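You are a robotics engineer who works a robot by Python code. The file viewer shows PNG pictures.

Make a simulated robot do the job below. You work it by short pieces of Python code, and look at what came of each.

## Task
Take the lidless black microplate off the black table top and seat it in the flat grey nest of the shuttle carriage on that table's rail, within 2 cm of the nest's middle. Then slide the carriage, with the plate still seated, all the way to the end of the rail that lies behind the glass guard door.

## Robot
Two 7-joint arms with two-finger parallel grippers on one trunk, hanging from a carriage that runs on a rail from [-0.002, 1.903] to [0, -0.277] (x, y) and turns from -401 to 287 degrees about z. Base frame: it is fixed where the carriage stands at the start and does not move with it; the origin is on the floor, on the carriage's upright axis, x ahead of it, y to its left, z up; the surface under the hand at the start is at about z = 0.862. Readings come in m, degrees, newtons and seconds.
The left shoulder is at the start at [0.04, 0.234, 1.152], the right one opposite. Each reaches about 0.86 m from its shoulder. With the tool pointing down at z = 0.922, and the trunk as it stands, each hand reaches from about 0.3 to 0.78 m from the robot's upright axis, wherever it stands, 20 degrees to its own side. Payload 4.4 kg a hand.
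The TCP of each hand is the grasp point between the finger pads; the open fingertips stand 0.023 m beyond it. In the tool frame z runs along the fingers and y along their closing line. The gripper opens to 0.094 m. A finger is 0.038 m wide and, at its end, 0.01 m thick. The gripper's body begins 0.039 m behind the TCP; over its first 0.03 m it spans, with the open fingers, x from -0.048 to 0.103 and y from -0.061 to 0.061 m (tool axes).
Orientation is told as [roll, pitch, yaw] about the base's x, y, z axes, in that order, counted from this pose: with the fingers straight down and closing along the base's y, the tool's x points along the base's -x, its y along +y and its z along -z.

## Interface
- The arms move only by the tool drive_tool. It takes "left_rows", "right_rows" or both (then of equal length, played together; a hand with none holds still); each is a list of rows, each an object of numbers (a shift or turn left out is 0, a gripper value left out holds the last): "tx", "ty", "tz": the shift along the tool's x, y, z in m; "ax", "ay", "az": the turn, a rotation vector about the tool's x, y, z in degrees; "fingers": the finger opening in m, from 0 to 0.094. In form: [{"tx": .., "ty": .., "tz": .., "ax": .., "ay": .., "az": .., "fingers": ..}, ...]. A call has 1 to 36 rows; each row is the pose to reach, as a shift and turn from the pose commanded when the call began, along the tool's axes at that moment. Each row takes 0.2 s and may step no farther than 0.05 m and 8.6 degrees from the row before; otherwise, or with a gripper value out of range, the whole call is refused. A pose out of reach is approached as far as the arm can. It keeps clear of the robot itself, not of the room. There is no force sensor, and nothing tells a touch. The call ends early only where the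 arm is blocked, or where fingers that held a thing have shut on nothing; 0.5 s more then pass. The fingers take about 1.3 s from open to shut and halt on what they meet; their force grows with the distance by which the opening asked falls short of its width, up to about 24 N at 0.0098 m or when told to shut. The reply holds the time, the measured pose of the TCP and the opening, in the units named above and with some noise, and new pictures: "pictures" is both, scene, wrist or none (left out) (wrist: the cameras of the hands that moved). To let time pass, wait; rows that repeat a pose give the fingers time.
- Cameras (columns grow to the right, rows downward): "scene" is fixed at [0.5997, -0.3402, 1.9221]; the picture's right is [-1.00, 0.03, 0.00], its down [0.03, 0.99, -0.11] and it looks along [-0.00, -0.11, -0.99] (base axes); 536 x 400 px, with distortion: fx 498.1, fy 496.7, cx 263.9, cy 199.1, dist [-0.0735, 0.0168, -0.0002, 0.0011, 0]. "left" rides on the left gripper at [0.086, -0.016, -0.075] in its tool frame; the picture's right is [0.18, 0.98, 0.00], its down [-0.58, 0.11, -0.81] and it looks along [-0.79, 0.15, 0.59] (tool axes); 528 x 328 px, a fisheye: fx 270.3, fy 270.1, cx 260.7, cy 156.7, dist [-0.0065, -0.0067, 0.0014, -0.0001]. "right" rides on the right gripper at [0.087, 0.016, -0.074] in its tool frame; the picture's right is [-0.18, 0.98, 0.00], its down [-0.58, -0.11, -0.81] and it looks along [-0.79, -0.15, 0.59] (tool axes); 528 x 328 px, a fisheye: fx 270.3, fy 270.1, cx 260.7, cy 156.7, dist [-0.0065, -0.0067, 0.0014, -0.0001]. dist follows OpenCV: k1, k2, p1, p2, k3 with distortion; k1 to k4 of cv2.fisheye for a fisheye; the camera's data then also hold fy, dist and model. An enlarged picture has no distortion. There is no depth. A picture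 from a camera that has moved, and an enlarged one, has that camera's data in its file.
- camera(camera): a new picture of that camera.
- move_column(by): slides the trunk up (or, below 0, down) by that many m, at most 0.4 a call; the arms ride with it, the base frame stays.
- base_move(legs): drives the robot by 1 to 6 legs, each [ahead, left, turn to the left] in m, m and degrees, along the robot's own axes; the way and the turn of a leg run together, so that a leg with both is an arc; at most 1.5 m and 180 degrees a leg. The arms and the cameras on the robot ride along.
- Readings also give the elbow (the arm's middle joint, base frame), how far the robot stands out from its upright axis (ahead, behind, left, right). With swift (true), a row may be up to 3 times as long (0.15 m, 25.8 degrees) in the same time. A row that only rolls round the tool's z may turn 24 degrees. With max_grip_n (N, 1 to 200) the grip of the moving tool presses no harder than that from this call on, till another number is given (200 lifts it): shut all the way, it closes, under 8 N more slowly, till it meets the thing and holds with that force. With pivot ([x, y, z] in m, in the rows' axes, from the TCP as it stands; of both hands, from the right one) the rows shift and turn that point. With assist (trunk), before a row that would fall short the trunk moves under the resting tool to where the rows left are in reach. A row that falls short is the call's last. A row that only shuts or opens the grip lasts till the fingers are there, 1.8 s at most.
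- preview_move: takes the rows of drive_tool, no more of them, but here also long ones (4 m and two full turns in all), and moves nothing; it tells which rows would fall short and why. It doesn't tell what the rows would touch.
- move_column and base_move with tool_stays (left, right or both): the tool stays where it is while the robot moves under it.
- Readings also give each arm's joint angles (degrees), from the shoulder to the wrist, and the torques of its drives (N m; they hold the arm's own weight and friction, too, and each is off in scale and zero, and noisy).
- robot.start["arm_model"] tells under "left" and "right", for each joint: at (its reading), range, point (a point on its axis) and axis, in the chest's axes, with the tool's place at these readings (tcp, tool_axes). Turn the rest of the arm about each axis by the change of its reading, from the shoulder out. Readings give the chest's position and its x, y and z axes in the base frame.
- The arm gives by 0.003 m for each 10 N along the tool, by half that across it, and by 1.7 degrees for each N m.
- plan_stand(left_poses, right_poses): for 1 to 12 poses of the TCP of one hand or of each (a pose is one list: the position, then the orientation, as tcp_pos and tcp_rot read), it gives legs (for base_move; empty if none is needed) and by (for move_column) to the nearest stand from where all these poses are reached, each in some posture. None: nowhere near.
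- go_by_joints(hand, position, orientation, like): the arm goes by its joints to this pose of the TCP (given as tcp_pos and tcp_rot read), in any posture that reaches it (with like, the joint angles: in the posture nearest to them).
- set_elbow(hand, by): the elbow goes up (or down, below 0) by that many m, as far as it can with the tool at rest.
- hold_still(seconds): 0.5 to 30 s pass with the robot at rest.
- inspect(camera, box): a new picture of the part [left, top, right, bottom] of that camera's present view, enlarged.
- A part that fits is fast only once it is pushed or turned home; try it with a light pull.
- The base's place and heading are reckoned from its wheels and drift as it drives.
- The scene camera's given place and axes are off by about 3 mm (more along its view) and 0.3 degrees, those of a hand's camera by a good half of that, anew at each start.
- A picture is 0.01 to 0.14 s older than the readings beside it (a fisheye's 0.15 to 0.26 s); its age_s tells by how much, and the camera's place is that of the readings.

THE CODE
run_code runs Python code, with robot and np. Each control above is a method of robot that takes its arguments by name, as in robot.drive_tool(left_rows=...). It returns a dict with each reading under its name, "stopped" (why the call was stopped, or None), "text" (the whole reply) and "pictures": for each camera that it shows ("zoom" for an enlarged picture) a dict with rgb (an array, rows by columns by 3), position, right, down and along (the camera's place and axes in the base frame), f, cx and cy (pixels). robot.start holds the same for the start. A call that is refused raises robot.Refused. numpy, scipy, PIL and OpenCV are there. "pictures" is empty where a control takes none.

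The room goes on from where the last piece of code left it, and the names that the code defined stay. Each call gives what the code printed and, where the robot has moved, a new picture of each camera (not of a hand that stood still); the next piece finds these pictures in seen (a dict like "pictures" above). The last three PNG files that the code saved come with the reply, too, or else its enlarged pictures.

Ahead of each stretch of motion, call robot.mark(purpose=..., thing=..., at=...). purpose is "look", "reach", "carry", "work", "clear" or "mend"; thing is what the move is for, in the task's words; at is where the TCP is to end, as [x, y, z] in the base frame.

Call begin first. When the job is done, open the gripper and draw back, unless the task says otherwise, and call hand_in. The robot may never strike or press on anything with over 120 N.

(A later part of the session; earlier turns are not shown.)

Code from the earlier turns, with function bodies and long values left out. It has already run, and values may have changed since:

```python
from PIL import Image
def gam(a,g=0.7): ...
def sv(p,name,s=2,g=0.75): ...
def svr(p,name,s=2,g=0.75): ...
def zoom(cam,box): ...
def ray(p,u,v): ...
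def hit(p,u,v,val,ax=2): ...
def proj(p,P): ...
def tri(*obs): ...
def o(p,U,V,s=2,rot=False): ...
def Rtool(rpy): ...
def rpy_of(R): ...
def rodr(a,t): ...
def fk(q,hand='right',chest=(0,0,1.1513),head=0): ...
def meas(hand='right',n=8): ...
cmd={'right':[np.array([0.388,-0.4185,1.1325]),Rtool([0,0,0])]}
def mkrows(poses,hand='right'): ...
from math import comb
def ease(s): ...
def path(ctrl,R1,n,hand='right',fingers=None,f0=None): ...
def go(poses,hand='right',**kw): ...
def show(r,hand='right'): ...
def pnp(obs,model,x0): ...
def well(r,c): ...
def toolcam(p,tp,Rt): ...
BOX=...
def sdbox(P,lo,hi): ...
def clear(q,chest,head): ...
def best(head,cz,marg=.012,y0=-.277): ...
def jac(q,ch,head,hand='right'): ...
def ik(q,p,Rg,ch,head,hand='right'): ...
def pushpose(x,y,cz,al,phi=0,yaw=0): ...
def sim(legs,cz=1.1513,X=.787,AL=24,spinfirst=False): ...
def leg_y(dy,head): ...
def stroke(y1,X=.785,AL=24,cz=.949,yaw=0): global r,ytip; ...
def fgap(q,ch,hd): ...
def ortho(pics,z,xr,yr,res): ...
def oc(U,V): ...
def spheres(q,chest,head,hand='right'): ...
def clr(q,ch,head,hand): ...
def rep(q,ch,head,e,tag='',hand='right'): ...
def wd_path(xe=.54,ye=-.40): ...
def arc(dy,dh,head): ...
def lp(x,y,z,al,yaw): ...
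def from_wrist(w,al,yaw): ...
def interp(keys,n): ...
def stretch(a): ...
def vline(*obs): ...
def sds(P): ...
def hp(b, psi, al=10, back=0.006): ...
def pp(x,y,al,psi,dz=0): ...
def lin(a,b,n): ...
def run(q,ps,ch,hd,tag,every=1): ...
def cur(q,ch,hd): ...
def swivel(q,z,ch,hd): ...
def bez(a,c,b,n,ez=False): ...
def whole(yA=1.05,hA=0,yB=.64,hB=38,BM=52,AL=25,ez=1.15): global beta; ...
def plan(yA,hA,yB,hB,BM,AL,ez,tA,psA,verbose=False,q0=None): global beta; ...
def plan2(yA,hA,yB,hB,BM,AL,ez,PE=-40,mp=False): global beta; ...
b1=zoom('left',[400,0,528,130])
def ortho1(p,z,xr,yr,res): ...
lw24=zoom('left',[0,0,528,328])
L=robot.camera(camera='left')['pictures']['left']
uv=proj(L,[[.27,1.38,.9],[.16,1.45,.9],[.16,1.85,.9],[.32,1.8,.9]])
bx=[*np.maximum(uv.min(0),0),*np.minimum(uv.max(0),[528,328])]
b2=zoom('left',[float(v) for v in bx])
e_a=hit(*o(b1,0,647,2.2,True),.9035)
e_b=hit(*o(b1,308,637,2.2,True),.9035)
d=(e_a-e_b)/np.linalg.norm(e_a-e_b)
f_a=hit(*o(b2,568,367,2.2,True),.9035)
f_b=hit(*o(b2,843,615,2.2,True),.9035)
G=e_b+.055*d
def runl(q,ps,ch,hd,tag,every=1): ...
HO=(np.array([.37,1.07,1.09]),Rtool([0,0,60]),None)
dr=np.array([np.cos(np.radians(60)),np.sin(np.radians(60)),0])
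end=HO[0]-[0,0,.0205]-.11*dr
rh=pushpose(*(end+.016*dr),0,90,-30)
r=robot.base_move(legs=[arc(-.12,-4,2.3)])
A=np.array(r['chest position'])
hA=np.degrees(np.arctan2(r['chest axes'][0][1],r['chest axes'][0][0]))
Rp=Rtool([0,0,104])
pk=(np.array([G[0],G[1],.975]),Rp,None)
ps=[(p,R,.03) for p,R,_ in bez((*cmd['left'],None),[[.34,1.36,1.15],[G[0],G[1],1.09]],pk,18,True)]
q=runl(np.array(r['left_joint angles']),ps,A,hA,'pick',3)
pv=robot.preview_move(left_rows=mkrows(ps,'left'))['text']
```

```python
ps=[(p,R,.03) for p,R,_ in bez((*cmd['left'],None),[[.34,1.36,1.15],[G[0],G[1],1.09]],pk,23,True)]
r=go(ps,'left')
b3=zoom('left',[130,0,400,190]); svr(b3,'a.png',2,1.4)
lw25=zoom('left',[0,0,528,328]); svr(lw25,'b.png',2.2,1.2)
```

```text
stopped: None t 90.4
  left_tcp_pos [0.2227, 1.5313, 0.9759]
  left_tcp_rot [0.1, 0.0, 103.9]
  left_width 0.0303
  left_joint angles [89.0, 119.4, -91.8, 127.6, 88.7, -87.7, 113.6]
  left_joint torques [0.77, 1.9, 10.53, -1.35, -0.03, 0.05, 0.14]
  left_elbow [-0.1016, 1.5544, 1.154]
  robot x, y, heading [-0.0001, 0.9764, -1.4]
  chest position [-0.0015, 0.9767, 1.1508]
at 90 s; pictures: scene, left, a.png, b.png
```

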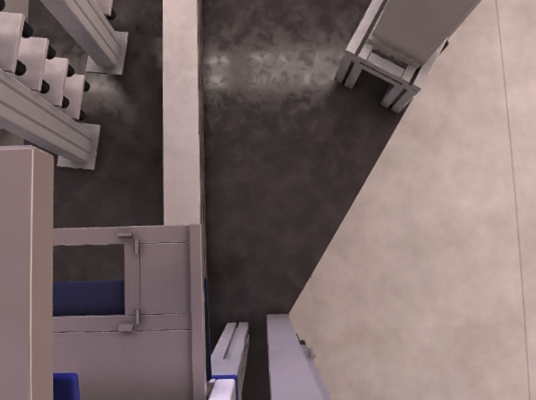

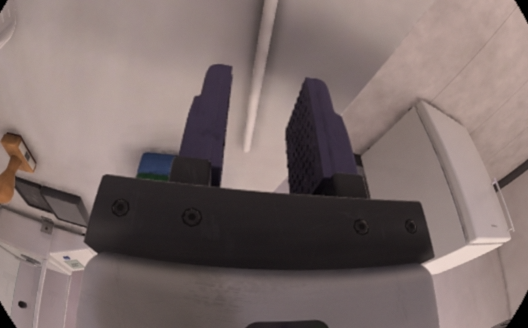

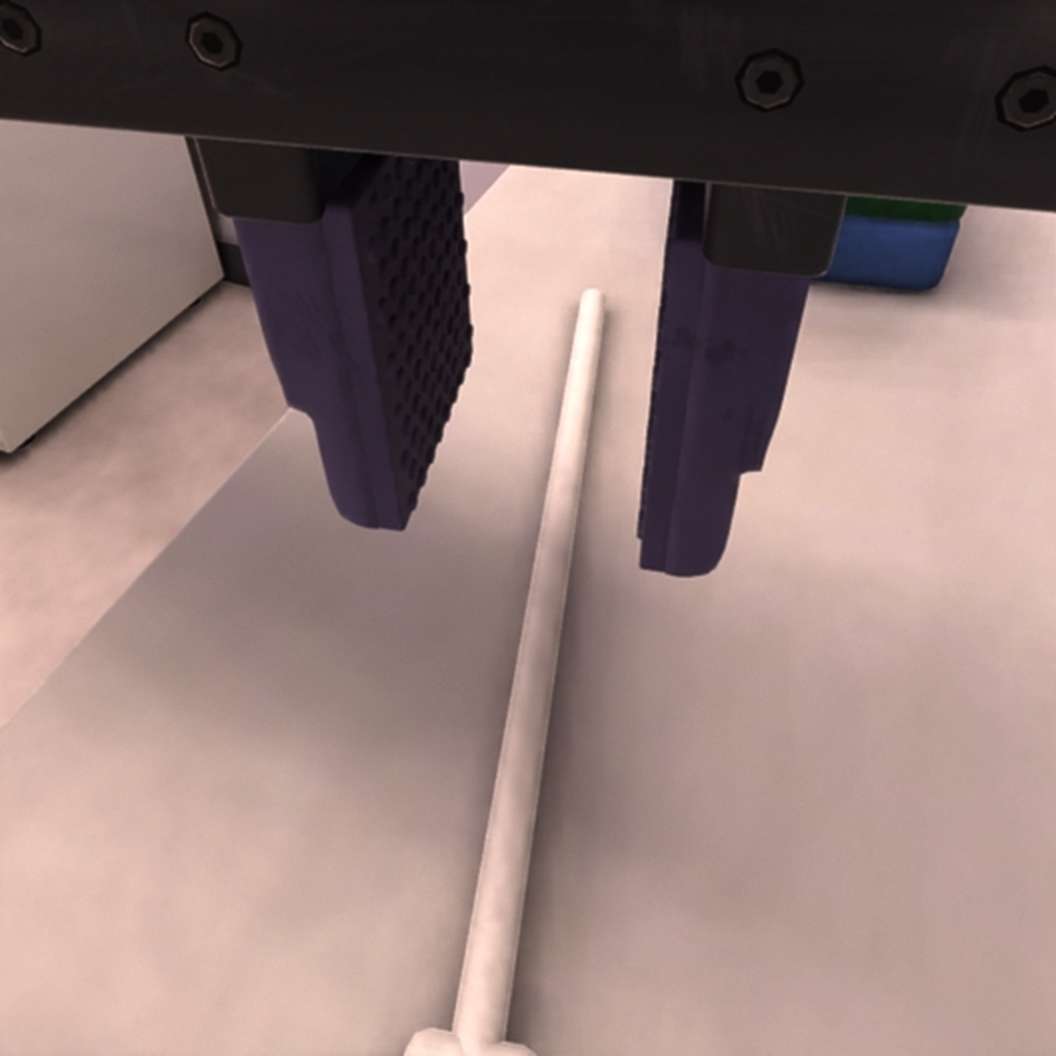

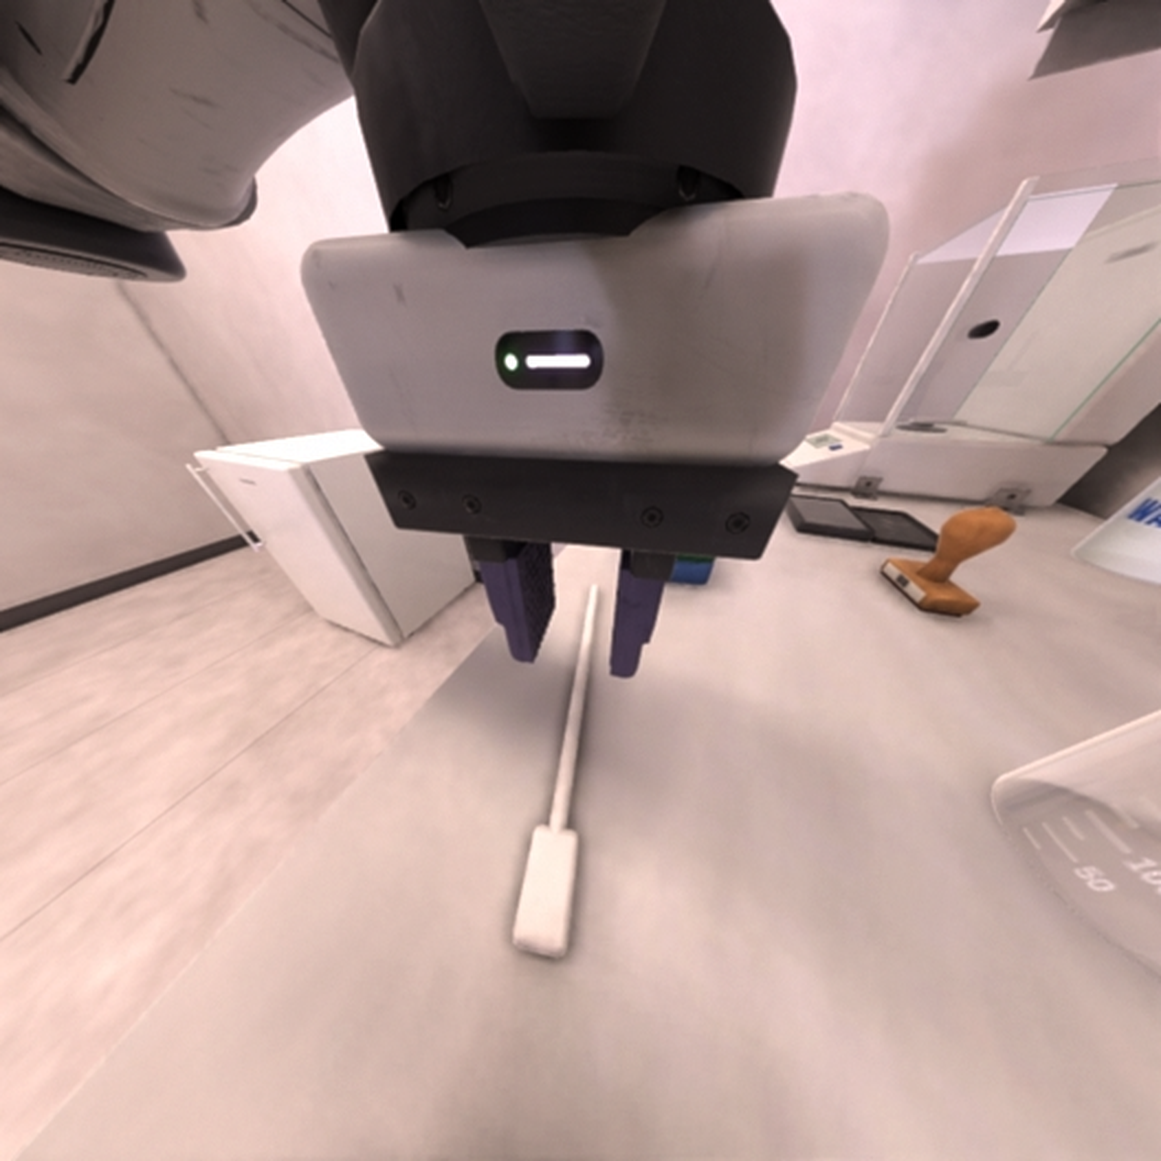

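```python
print('neck',tri(o(b1,308,637,2.2,True),o(b3,478,1040,2,True)))
for z in(.902,.905):
    a,b,c=hit(*o(b3,592,296,2,True),z),hit(*o(b3,479,1035,2,True),z),hit(*o(lw25,538,953,2.2,True),z)
    print(a,b,c,'len',np.linalg.norm(a-c),'yaw',np.degrees(np.arctan2(*(a-b)[[1,0]])),'diam',np.linalg.norm(hit(*o(b3,456,1010,2,True),z)-hit(*o(b3,508,1016,2,True),z)))
tc=toolcam(b3,np.array(r['left_tcp_pos']),Rtool(r['left_tcp_rot']));print(tc['position'],[hit(*o(tc,*uv,2,True),.021) for uv in[(403,529),(641,568)]],[hit(*o(tc,*uv,2,True),.072) for uv in[(592,296),(479,1035)]])
```

```text
neck (array([0.2369, 1.4729, 0.9078]), [0.0026, 0.0026])
[0.191  1.6328 0.902 ] [0.2386 1.4744 0.902 ] [0.2476 1.4444 0.902 ] len 0.19664417866624237 yaw 106.71188160009896 diam 0.00722910731850376
[0.1924 1.6291 0.905 ] [0.239  1.4739 0.905 ] [0.2478 1.4446 0.905 ] len 0.19270604424702514 yaw 106.71188160009898 diam 0.007084332138560411
[ 0.0872 -0.0166 -0.0759] [array([0.0195, 0.0165, 0.021 ]), array([ 0.0196, -0.0166,  0.021 ])] [array([-0.1036,  0.0059,  0.072 ]), array([ 0.0594, -0.0021,  0.072 ])]
at 90 s; pictures: none, as the robot has not moved
```

```python
Rp=Rtool([0,0,106.7]);gp=np.array([.2258-.002,1.517-.0006,.9235-.0005])
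ps=bez((*cmd['left'],None),[gp+[0,0,.025]],(gp,Rp,None),5,True)+[(gp,Rp,None),(gp,Rp,0.0)]
r=go(ps,'left');pick_meas=np.array(r['left_tcp_pos'])
lw26=zoom('left',[0,0,528,328]); svr(lw26,'b.png',2.2,1.2)
```

```text
stopped: None t 92.7
  left_tcp_pos [0.2252, 1.5182, 0.9229]
  left_tcp_rot [-0.4, -0.1, 106.6]
  left_width 0.0055
  left_joint angles [87.6, 117.6, -100.8, 128.8, 82.5, -79.0, 119.8]
  left_joint torques [1.25, 2.08, 10.42, -0.15, 0.01, 0.12, 0.1]
  left_elbow [-0.0934, 1.561, 1.1495]
  robot x, y, heading [-0.0001, 0.9764, -1.4]
  chest position [-0.0015, 0.9767, 1.1507]
at 93 s; pictures: scene, left, b.png
```

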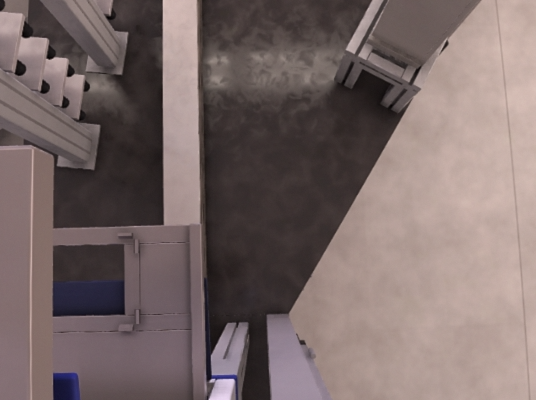

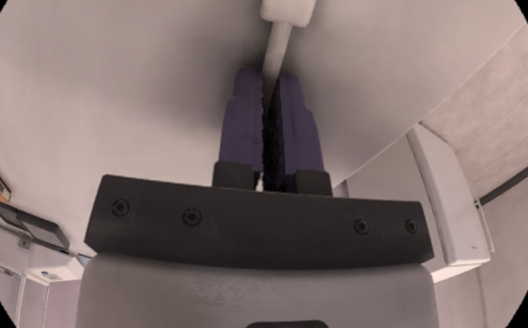

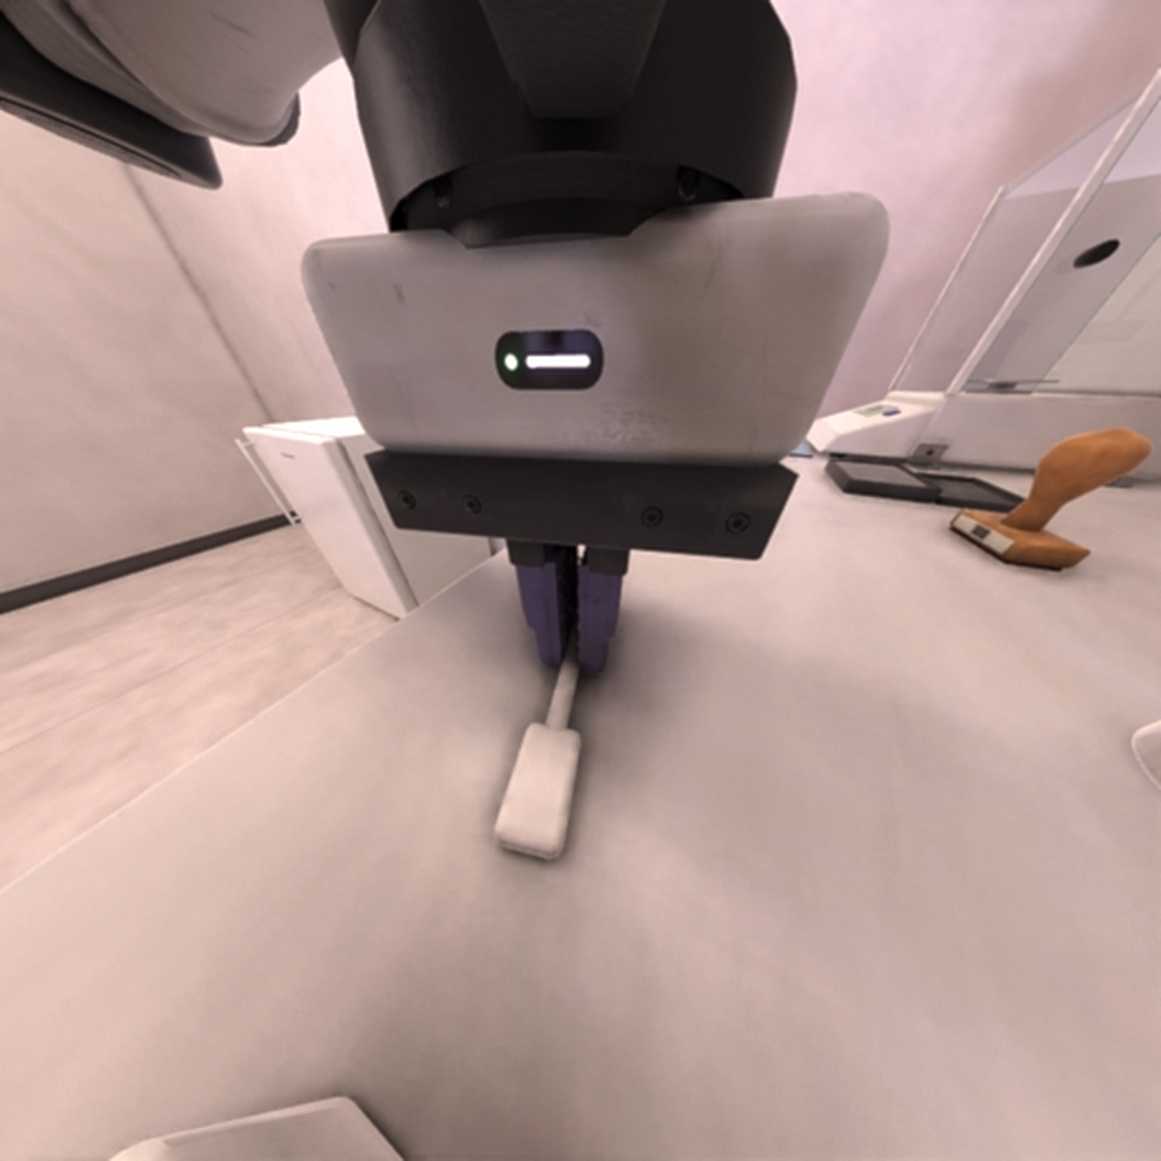

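```python
robot.mark(purpose='carry',thing='white push rod, to the right hand',at=[0.305,1.04,1.14])
def carry_l(p0,y0_,p1,y1,ctrl,n,d0=3,d1=0):
    P=np.array([p0,*ctrl,p1]);k=len(P)-1;out=[]
    for i in range(1,n+1):
        u=ease(i/n);s=np.clip((i-d0)/(n-d0-d1),0,1)
        out.append((sum(comb(k,j)*u**j*(1-u)**(k-j)*P[j] for j in range(k+1)),Rtool([0,0,y0_+s*(y1-y0_)]),None))
    return out
HOp=np.array([.305,1.04,1.14])
ps=carry_l(gp,106.7,HOp,-70,[gp+[0,0,.25],[.31,1.35,1.15]],26,4)
q=runl(np.array(r['left_joint angles']),ps,A,hA,'ho',4)
pv=robot.preview_move(left_rows=mkrows(ps,'left'))['text'];print(pv,max(np.linalg.norm(a[0]-b[0]) for a,b in zip(ps,ps[1:])))
if 'every row' in pv:
    r=go(ps,'left');lw27=zoom('left',[0,0,528,328]); svr(lw27,'b.png',2.2,1.2)
dr=np.array([np.cos(np.radians(110)),np.sin(np.radians(110)),0]);end=HOp-[0,0,.019]-.118*dr
rh=pushpose(*(end-.03*dr),0,90,20)
qh,e=ik([80,50,-80,120,0,30,-90],*rh[:2],A,hA);rep(qh,A,hA,e,'right at handover')
q0=np.array(r['right_joint angles'])
for s in np.linspace(0,1,7): qq=q0+s*(qh-q0);rep(qq,A,hA,0,str(fk(qq,'right',A,hA)[0].round(2)))
```

```text
ho [ 89 119 -93 130  88 -86 120] e0.000 elb [-0.099  1.557  1.152] wr [0.225 1.514 1.13 ] [('bench', 0.015), ('shelf', 0.305), ('reader', 0.448)]
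ho [  92  115  -79  132   98 -100   93] e0.000 elb [-0.077  1.565  1.152] wr [0.235 1.491 1.216] [('bench', 0.101), ('shelf', 0.255), ('reader', 0.451)]
ho [  96  102  -68  135  110 -111   81] e0.000 elb [0.004 1.583 1.157] wr [0.259 1.421 1.281] [('bench', 0.166), ('shelf', 0.213), ('reader', 0.436)]
ho [  99   79  -64  140  119 -110   79] e0.000 elb [0.151 1.569 1.181] wr [0.286 1.299 1.306] [('shelf', 0.183), ('bench', 0.189), ('reader', 0.341)]
ho [ 100   50  -66  139  119 -105   75] e0.000 elb [0.31  1.47  1.208] wr [0.302 1.158 1.306] [('shelf', 0.167), ('bench', 0.19), ('reader', 0.23)]
ho [  98   29  -67  133  114 -104   56] e0.000 elb [0.384 1.359 1.209] wr [0.305 1.056 1.303] [('shelf', 0.124), ('reader', 0.178), ('bench', 0.188)]
ho [  96   26  -65  132  113 -106   42] e0.000 elb [0.394 1.338 1.2  ] wr [0.305 1.04  1.302] [('shelf', 0.123), ('reader', 0.175), ('bench', 0.187)]
every row is in reach 0.03627867529021549
stopped: None t 98.3
  left_tcp_pos [0.3063, 1.0415, 1.1398]
  left_tcp_rot [0.1, -0.1, -70.0]
  left_width 0.0055
  left_joint angles [102.0, 27.9, -71.6, 131.7, 114.1, -100.2, 39.1]
  left_joint torques [17.79, 1.2, 9.01, -4.25, -0.02, -0.09, 0.05]
  left_elbow [0.3854, 1.3486, 1.2299]
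  robot x, y, heading [-0.0001, 0.9764, -1.4]
  chest position [-0.0015, 0.9767, 1.1506]
right at handover [ 82  56 -85 124  -6  44 -89] e0.000 elb [0.258 0.442 1.12 ] wr [0.419 0.727 1.121] [('reader', 0.079), ('handle', 0.135), ('bench', 0.136)]
[0.36 0.34 1.15] [ 87 110 -75 124  46 -57  58] e0.000 elb [-0.079  0.382  1.164] wr [0.24  0.422 1.223] [('handle', 0.108), ('door', 0.13), ('button', 0.156)]
[0.44 0.42 1.17] [ 86 101 -77 124  38 -40  34] e0.000 elb [-0.02   0.369  1.161] wr [0.291 0.458 1.207] [('handle', 0.002), ('door', 0.046), ('button', 0.053)]
[0.49 0.53 1.18] [ 86  92 -79 124  29 -23   9] e0.000 elb [0.039 0.366 1.156] wr [0.334 0.501 1.191] [('button', -0.011), ('handle', 0.021), ('corner', 0.032)]
[0.51 0.64 1.18] [ 85  83 -80 124  20  -7 -15] e0.000 elb [0.098 0.371 1.149] wr [0.37  0.551 1.173] [('button', -0.005), ('corner', 0.04), ('door', 0.044)]
[0.48 0.74 1.17] [ 84  74 -82 124  12  10 -40] e0.000 elb [0.155 0.386 1.141] wr [0.396 0.607 1.155] [('button', 0.087), ('corner', 0.102), ('reader', 0.119)]
[0.43 0.83 1.15] [ 83  65 -84 124   3  27 -64] e0.000 elb [0.209 0.41  1.131] wr [0.413 0.666 1.138] [('reader', 0.105), ('shelf', 0.105), ('button', 0.121)]
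[0.36 0.88 1.12] [ 82  56 -85 124  -6  44 -89] e0.000 elb [0.258 0.442 1.12 ] wr [0.419 0.727 1.121] [('reader', 0.079), ('handle', 0.135), ('bench', 0.136)]
at 98 s; pictures: scene, left, b.png
```

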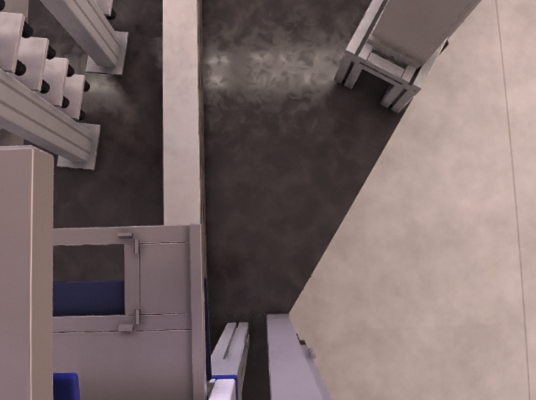

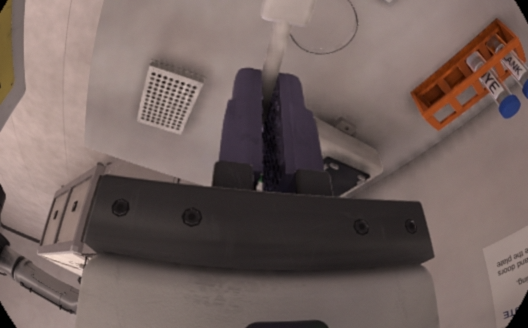

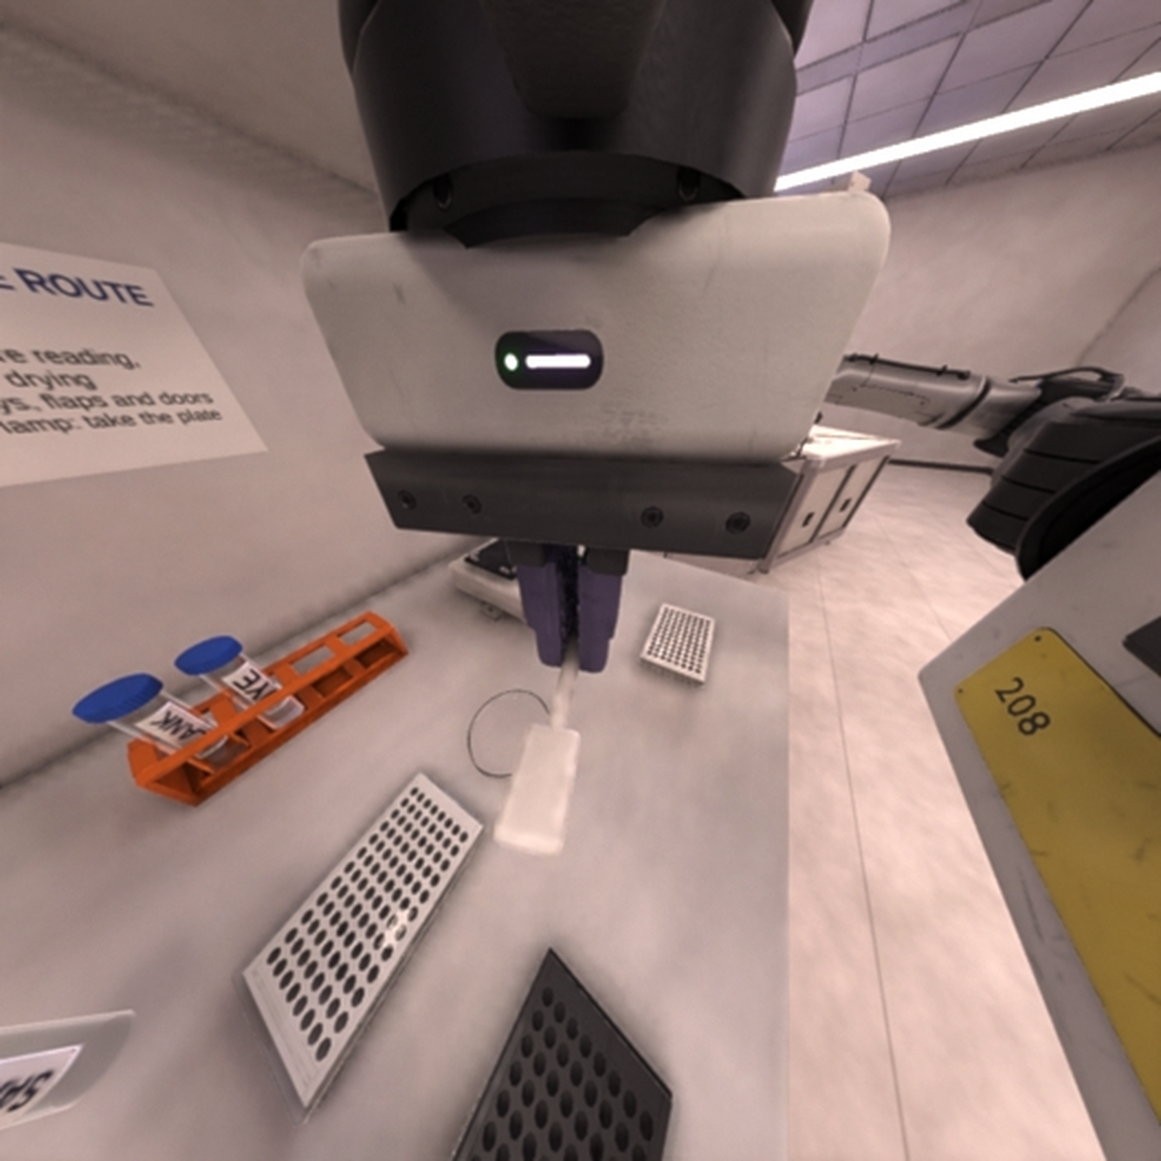

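```python
qm=np.array([85,114,-80,126,-8,55,-86.])
for s in np.linspace(0,1,7): qq=q0+s*(qm-q0);rep(qq,A,hA,0,str(fk(qq,'right',A,hA)[0].round(2)))
pm,Rm,_=cur(qm,A,hA)
robot.mark(purpose='reach',thing='handle end of the white push rod',at=[float(v) for v in end])
r=robot.go_by_joints(hand='right',position=[float(v) for v in pm],orientation=[float(v) for v in rpy_of(Rm)],like=[float(v) for v in qm]);show(r)
cmd['right']=[pm,Rm]
ps=[(p,R,.03) for p,R,_ in bez((pm,Rm,None),[rh[0]-.12*dr],rh,12,True)]
q=run(np.array(r['right_joint angles']),ps,A,hA,'to rod',3)
pv=robot.preview_move(right_rows=mkrows(ps))['text'];print(pv)
if 'every row' in pv and np.abs(np.array(r['right_joint angles'])-qm).max()<15:
    r=go(ps)
    k1=zoom('right',[150,0,380,150]); sv(k1,'a.png',2,1.2)
    rw28=zoom('right',[0,0,528,328]); sv(rw28,'b.png',2.2,1.1)
```

```text
[0.36 0.34 1.15] [ 87 110 -75 124  46 -57  58] e0.000 elb [-0.079  0.382  1.164] wr [0.24  0.422 1.223] [('handle', 0.108), ('door', 0.13), ('button', 0.156)]
[0.39 0.36 1.19] [ 87 111 -76 124  37 -38  34] e0.000 elb [-0.082  0.384  1.164] wr [0.238 0.422 1.217] [('handle', 0.085), ('door', 0.104), ('button', 0.136)]
[0.4  0.4  1.21] [ 87 112 -77 124  28 -20  10] e0.000 elb [-0.086  0.385  1.165] wr [0.236 0.421 1.211] [('handle', 0.052), ('door', 0.095), ('button', 0.1)]
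[0.39 0.45 1.22] [ 86 112 -78 125  19  -1 -14] e0.000 elb [-0.089  0.386  1.165] wr [0.233 0.421 1.205] [('handle', 0.054), ('button', 0.092), ('door', 0.1)]
[0.37 0.5  1.22] [ 86 113 -78 125  10  18 -38] e0.000 elb [-0.093  0.387  1.166] wr [0.231 0.421 1.199] [('handle', 0.086), ('button', 0.109), ('door', 0.123)]
[0.34 0.54 1.2 ] [ 85 113 -79 126   1  36 -62] e0.000 elb [-0.096  0.388  1.166] wr [0.228 0.42  1.194] [('handle', 0.122), ('button', 0.148), ('door', 0.169)]
[0.29 0.57 1.16] [ 85 114 -80 126  -8  55 -86] e0.000 elb [-0.1    0.39   1.167] wr [0.225 0.42  1.188] [('handle', 0.15), ('button', 0.181), ('door', 0.194)]
stopped: None t 101.9
  right_tcp_pos [0.2939, 0.566, 1.1627]
  right_tcp_rot [35.5, 79.3, -79.2]
  right_width 0.0358
  right_joint angles [73.4, 115.3, -72.3, 125.7, -2.1, 55.1, -92.5]
  right_joint torques [1.44, 4.73, 8.03, -2.49, 0.63, 0.12, 0.0]
  right_elbow [-0.1017, 0.3957, 1.194]
  robot x, y, heading [-0.0001, 0.9764, -1.4]
  chest position [-0.0012, 0.9778, 1.1488]
to rod [ 72 103 -71 127  -4  53 -91] e0.000 elb [-0.026  0.371  1.178] wr [0.286 0.47  1.171] [('handle', 0.13), ('button', 0.142), ('door', 0.167)]
to rod [ 71  81 -70 128 -12  43 -83] e0.000 elb [0.109 0.374 1.132] wr [0.36  0.583 1.146] [('button', 0.107), ('handle', 0.12), ('reader', 0.125)]
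to rod [ 73  64 -73 127 -16  39 -79] e0.000 elb [0.211 0.414 1.102] wr [0.397 0.682 1.129] [('reader', 0.09), ('bench', 0.141), ('button', 0.142)]
to rod [ 72  55 -73 124 -15  45 -80] e0.000 elb [0.255 0.446 1.085] wr [0.419 0.727 1.121] [('reader', 0.079), ('bench', 0.131), ('handle', 0.137)]
every row is in reach
stopped: None t 104.6
  right_tcp_pos [0.3618, 0.8785, 1.1199]
  right_tcp_rot [-150.8, 89.9, 139.2]
  right_width 0.0298
  right_joint angles [71.6, 55.3, -73.1, 123.9, -14.6, 45.2, -80.0]
  right_joint torques [16.31, 3.14, 7.96, -0.03, 0.61, -0.02, -0.05]
  right_elbow [0.2558, 0.4454, 1.0842]
  robot x, y, heading [-0.0001, 0.9764, -1.4]
  chest position [-0.0004, 0.9781, 1.1507]
at 105 s; pictures: scene, right, a.png, b.png
```

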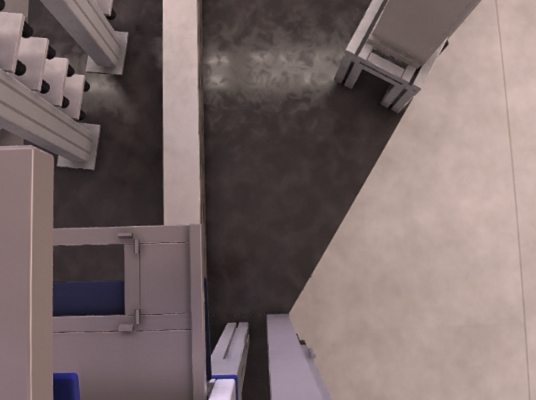

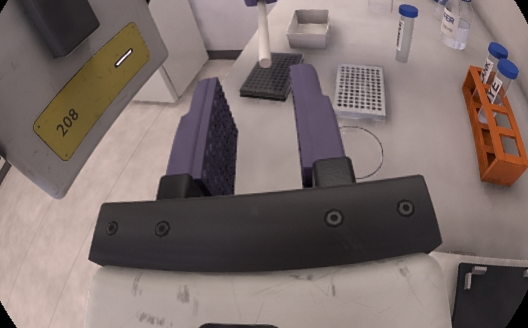

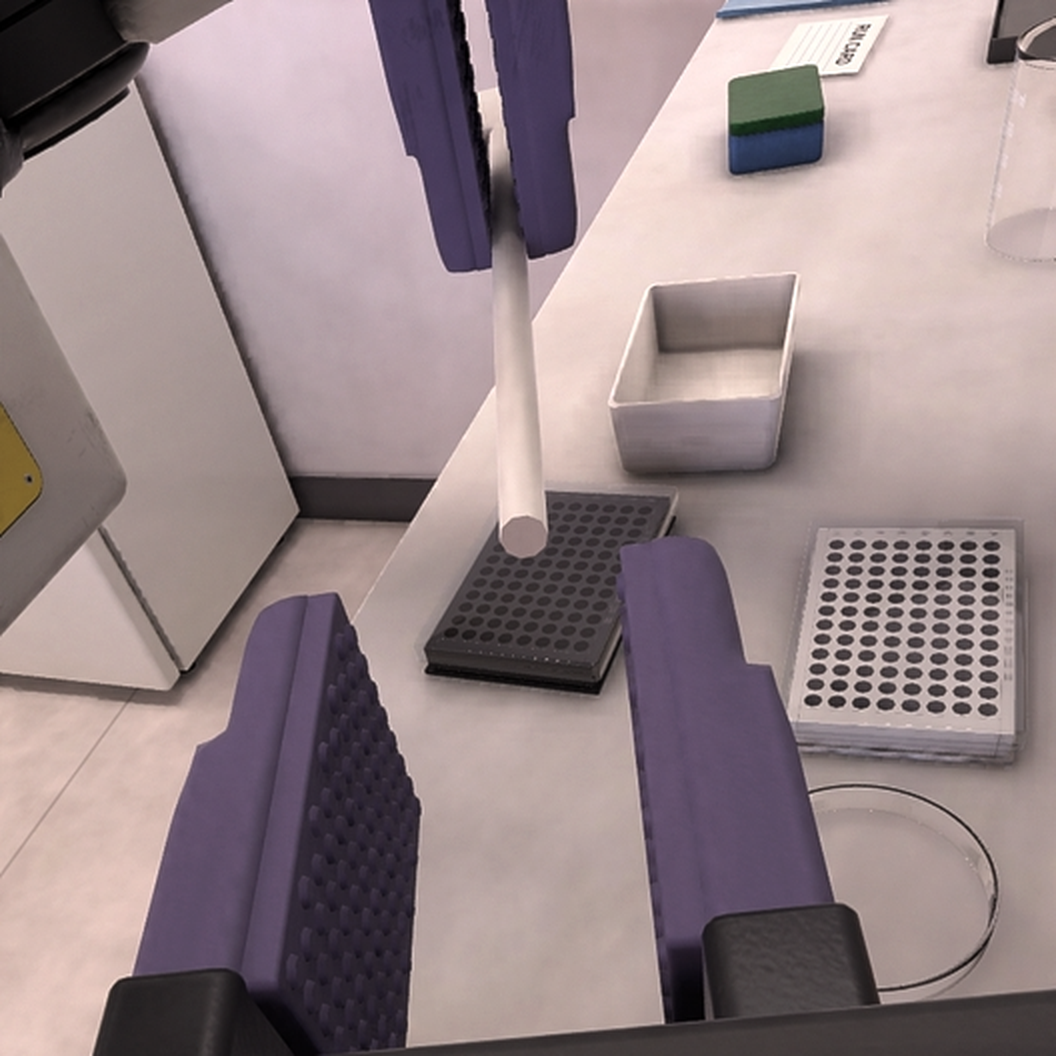

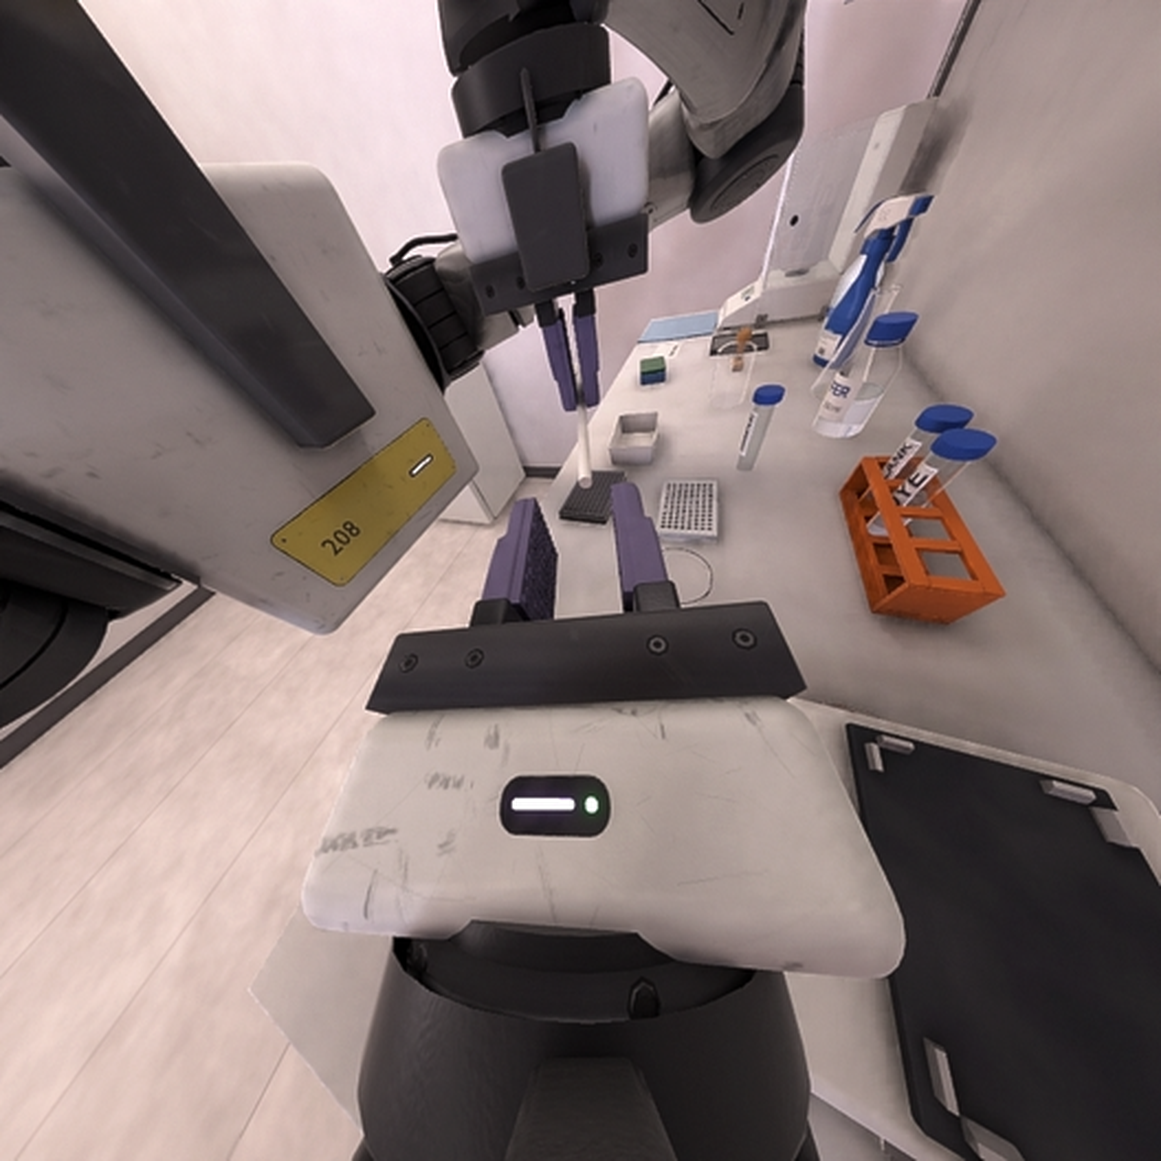

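```python
tp=np.array(r['right_tcp_pos']);Rt=Rtool(r['right_tcp_rot']);tc=toolcam(k1,tp,Rt);print(tc['position'])
lt=Rt.T@(np.array(r['left_tcp_pos'])-tp);print('left tcp in right frame',lt)
print('rod at left finger',hit(*o(tc,509,245),lt[2]-.019),'left tip',hit(*o(tc,508,264),lt[2]-.019))
for x in(-.003,0,.003): print(x,hit(*o(tc,523,537),x,0),np.linalg.norm(hit(*o(tc,499,537),x,0)-hit(*o(tc,548,535),x,0)))
print('diam at left',np.linalg.norm(hit(*o(tc,492,262),lt[2]-.025)-hit(*o(tc,527,258),lt[2]-.025)))
print('own tips',hit(*o(tc,338,593),.019,0),hit(*o(tc,622,547),.019,0),hit(*o(tc,420,805),-.019,0))
```

```text
[ 0.087   0.017  -0.0752]
left tcp in right frame [0.0191 0.0055 0.1729]
rod at left finger [0.0018 0.0016 0.1539] left tip [-0.0016  0.0007  0.1539]
-0.003 [-0.003   0.0027  0.0605] 0.007715207426678618
0 [0.     0.0032 0.056 ] 0.007458117320629756
0.003 [0.003  0.0036 0.0515] 0.007201027214580877
diam at left 0.0070303802910551254
own tips [ 0.019  -0.0155  0.0225] [0.019  0.0172 0.0225] [-0.019  -0.0157  0.0232]
at 105 s; pictures: none, as the robot has not moved
```

```python
sc=robot.camera(camera='scene')['pictures']['scene'];sv(sc,'a.png',2)
pr=zoom('right',[0,0,528,328]);sv(pr,'b.png',2)
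pl=zoom('left',[0,0,528,328]);sv(pl,'c.png',2)
```

```text
at 105 s; pictures: a.png, b.png, c.png
```

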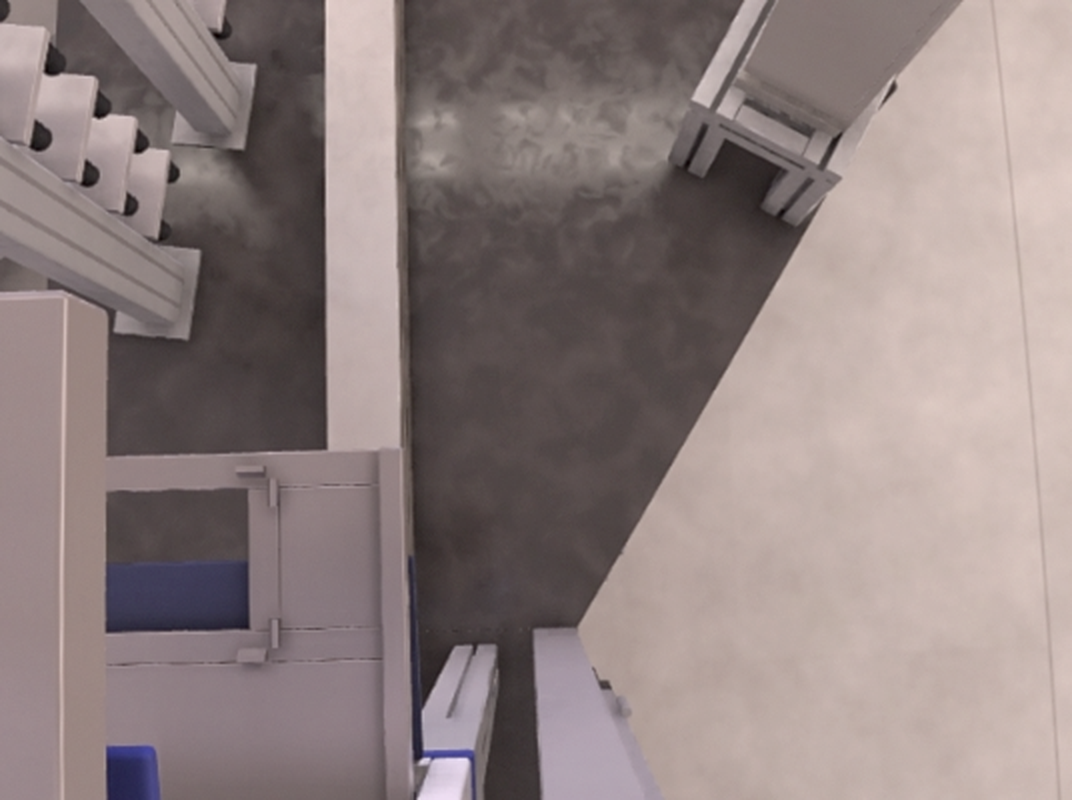

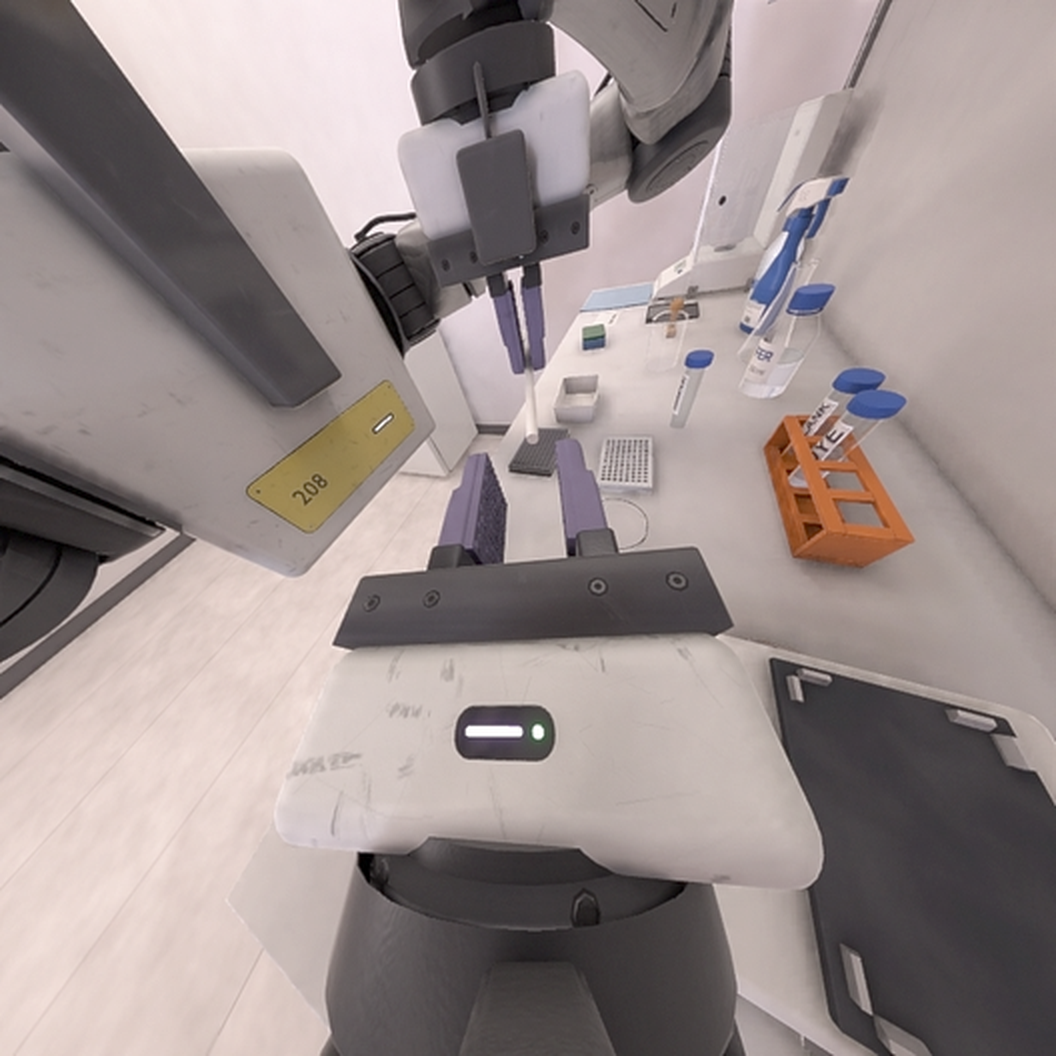

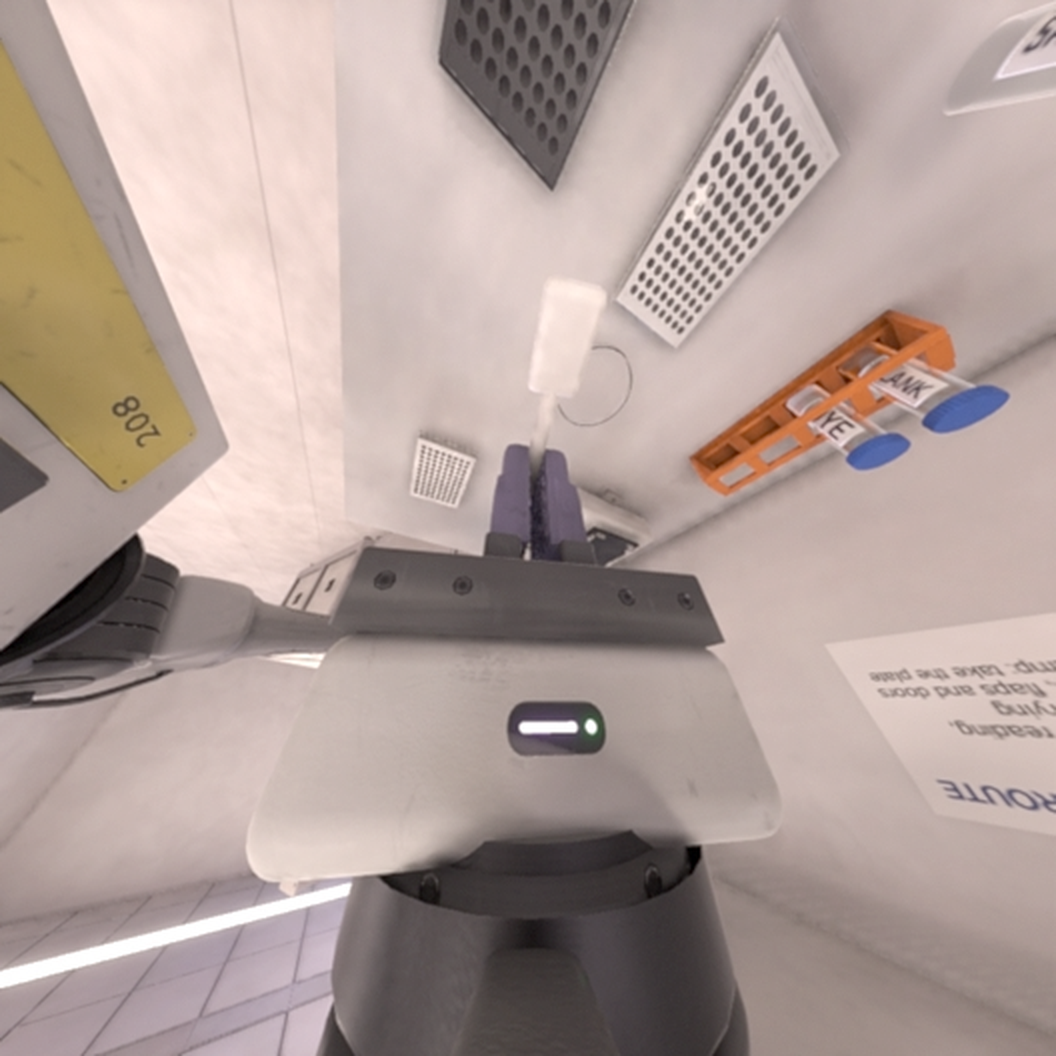

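```python
p0,R0=cmd['right'];rh_pre=(p0.copy(),R0.copy())
pg=p0+R0@np.array([0.002,0.002,0.046]);rh_grip=(pg.copy(),R0.copy())
robot.mark(purpose='reach',thing='white rod (push rod for the shuttle carriage)',at=[float(v) for v in pg])
ps=[(p0+(pg-p0)*ease(s),R0,f) for s,f in zip((.2,.4,.6,.8,1),(.03,.03,.026,.022,.022))]
r=go(ps,'right')
pr=zoom('right',[200,60,340,220]);sv(pr,'b.png',2)
for k in r:
    if 'left' in k and k!='text': print(k,r[k])
```

```text
stopped: None t 106.0
  right_tcp_pos [0.3499, 0.9231, 1.1237]
  right_tcp_rot [-139.2, 89.7, 150.8]
  right_width 0.0218
  right_joint angles [73.1, 49.7, -75.0, 126.6, -18.0, 37.2, -76.7]
  right_joint torques [16.88, 2.42, 7.91, 0.36, 0.48, -0.17, -0.05]
  right_elbow [0.2811, 0.4692, 1.0806]
  robot x, y, heading [-0.0001, 0.9764, -1.4]
  chest position [-0.0004, 0.978, 1.1507]
left_tcp_pos [0.3079, 1.0428, 1.1393]
left_tcp_rot [0.2, 0.0, -70.0]
left_width 0.0055
left_joint angles [102.0, 27.9, -71.7, 131.6, 114.1, -100.2, 39.1]
left_joint torques [17.34, 2.36, 9.34, -3.97, -0.15, -0.04, 0.06]
left_elbow [0.3839, 1.3528, 1.2321]
trunk travel left (down, up) [-0.288, 0.482]
at 106 s; pictures: scene, right, b.png
```

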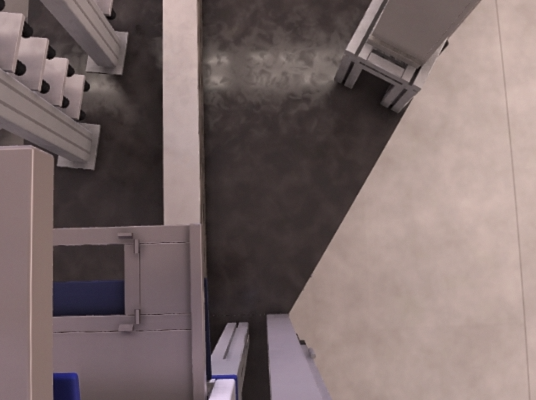

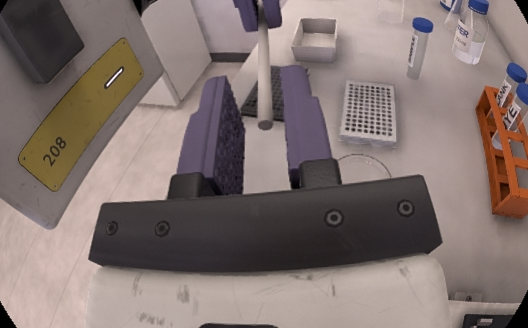

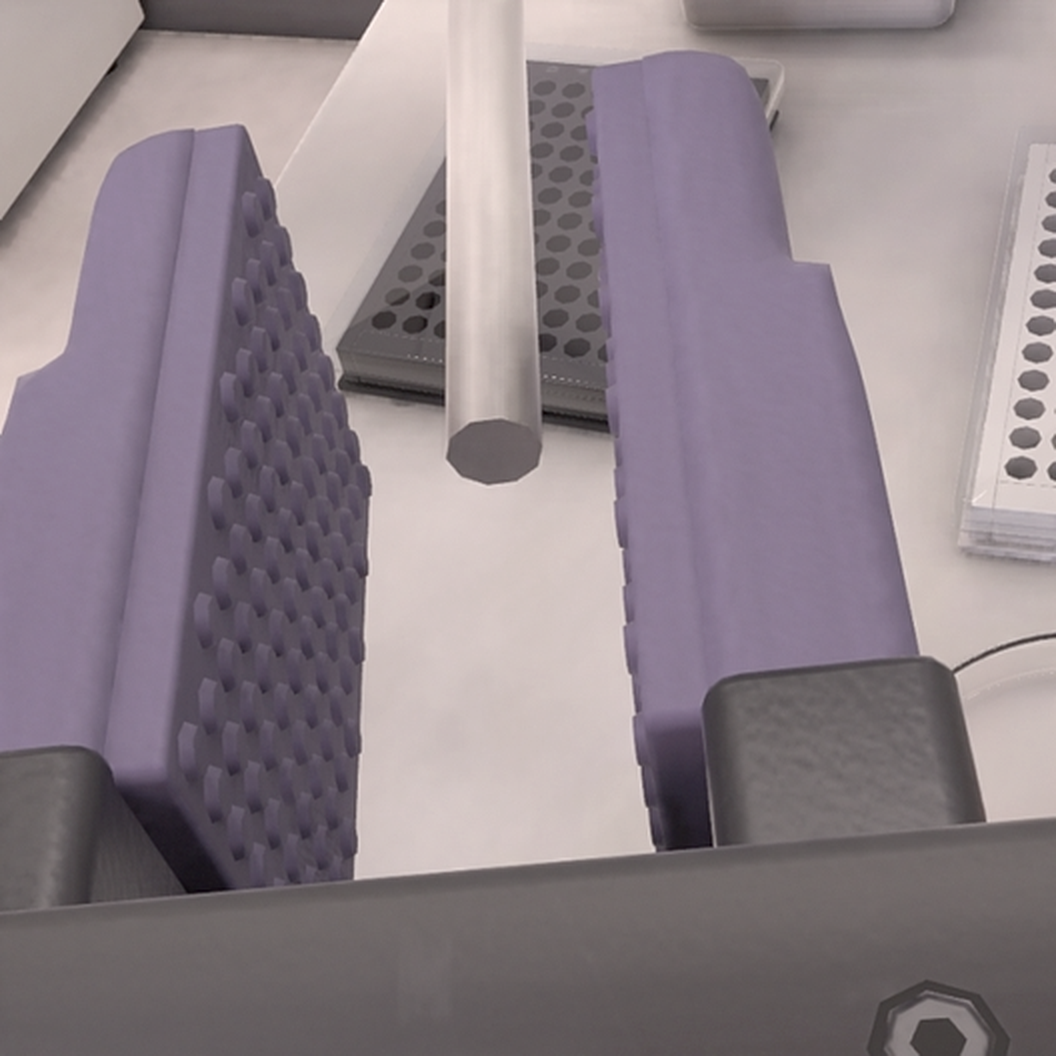

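```python
def tc(p,r,hand='right'): return toolcam(p,np.array(r[hand+'_tcp_pos']),Rtool(r[hand+'_tcp_rot']))
q=tc(pr,r);print(q['position'],q['along'])
print(hit(*o(q,494,452),0,0))
print('dist by size',0.007*q['f']*2/94, np.linalg.norm(hit(*o(q,494,452),0,0)-q['position']))
r=go([(*cmd['right'],0.0)],'right')
pr=zoom('right',[200,0,380,180]);sv(pr,'b.png',2)
print(r['left_width'],r['left_tcp_pos'],r['left_joint torques'])
```

```text
[ 0.0872  0.0144 -0.0739] [-0.7932 -0.1472  0.591 ]
[0.     0.0005 0.0081]
dist by size 0.12419787234042554 0.12048199513459257
stopped: None t 107.0
  right_tcp_pos [0.3501, 0.9231, 1.1236]
  right_tcp_rot [-136.9, 89.8, 152.9]
  right_width 0.0061
  right_joint angles [73.2, 49.7, -75.0, 126.6, -18.0, 37.1, -76.7]
  right_joint torques [16.51, 2.75, 7.49, 1.07, 0.54, 0.14, -0.05]
  right_elbow [0.2811, 0.4692, 1.0806]
  robot x, y, heading [-0.0001, 0.9764, -1.4]
  chest position [-0.0005, 0.9779, 1.1507]
0.0055 [0.3074, 1.0426, 1.1392] [17.32, 1.94, 9.25, -4.49, -0.45, -0.26, 0.15]
at 107 s; pictures: scene, right, b.png
```

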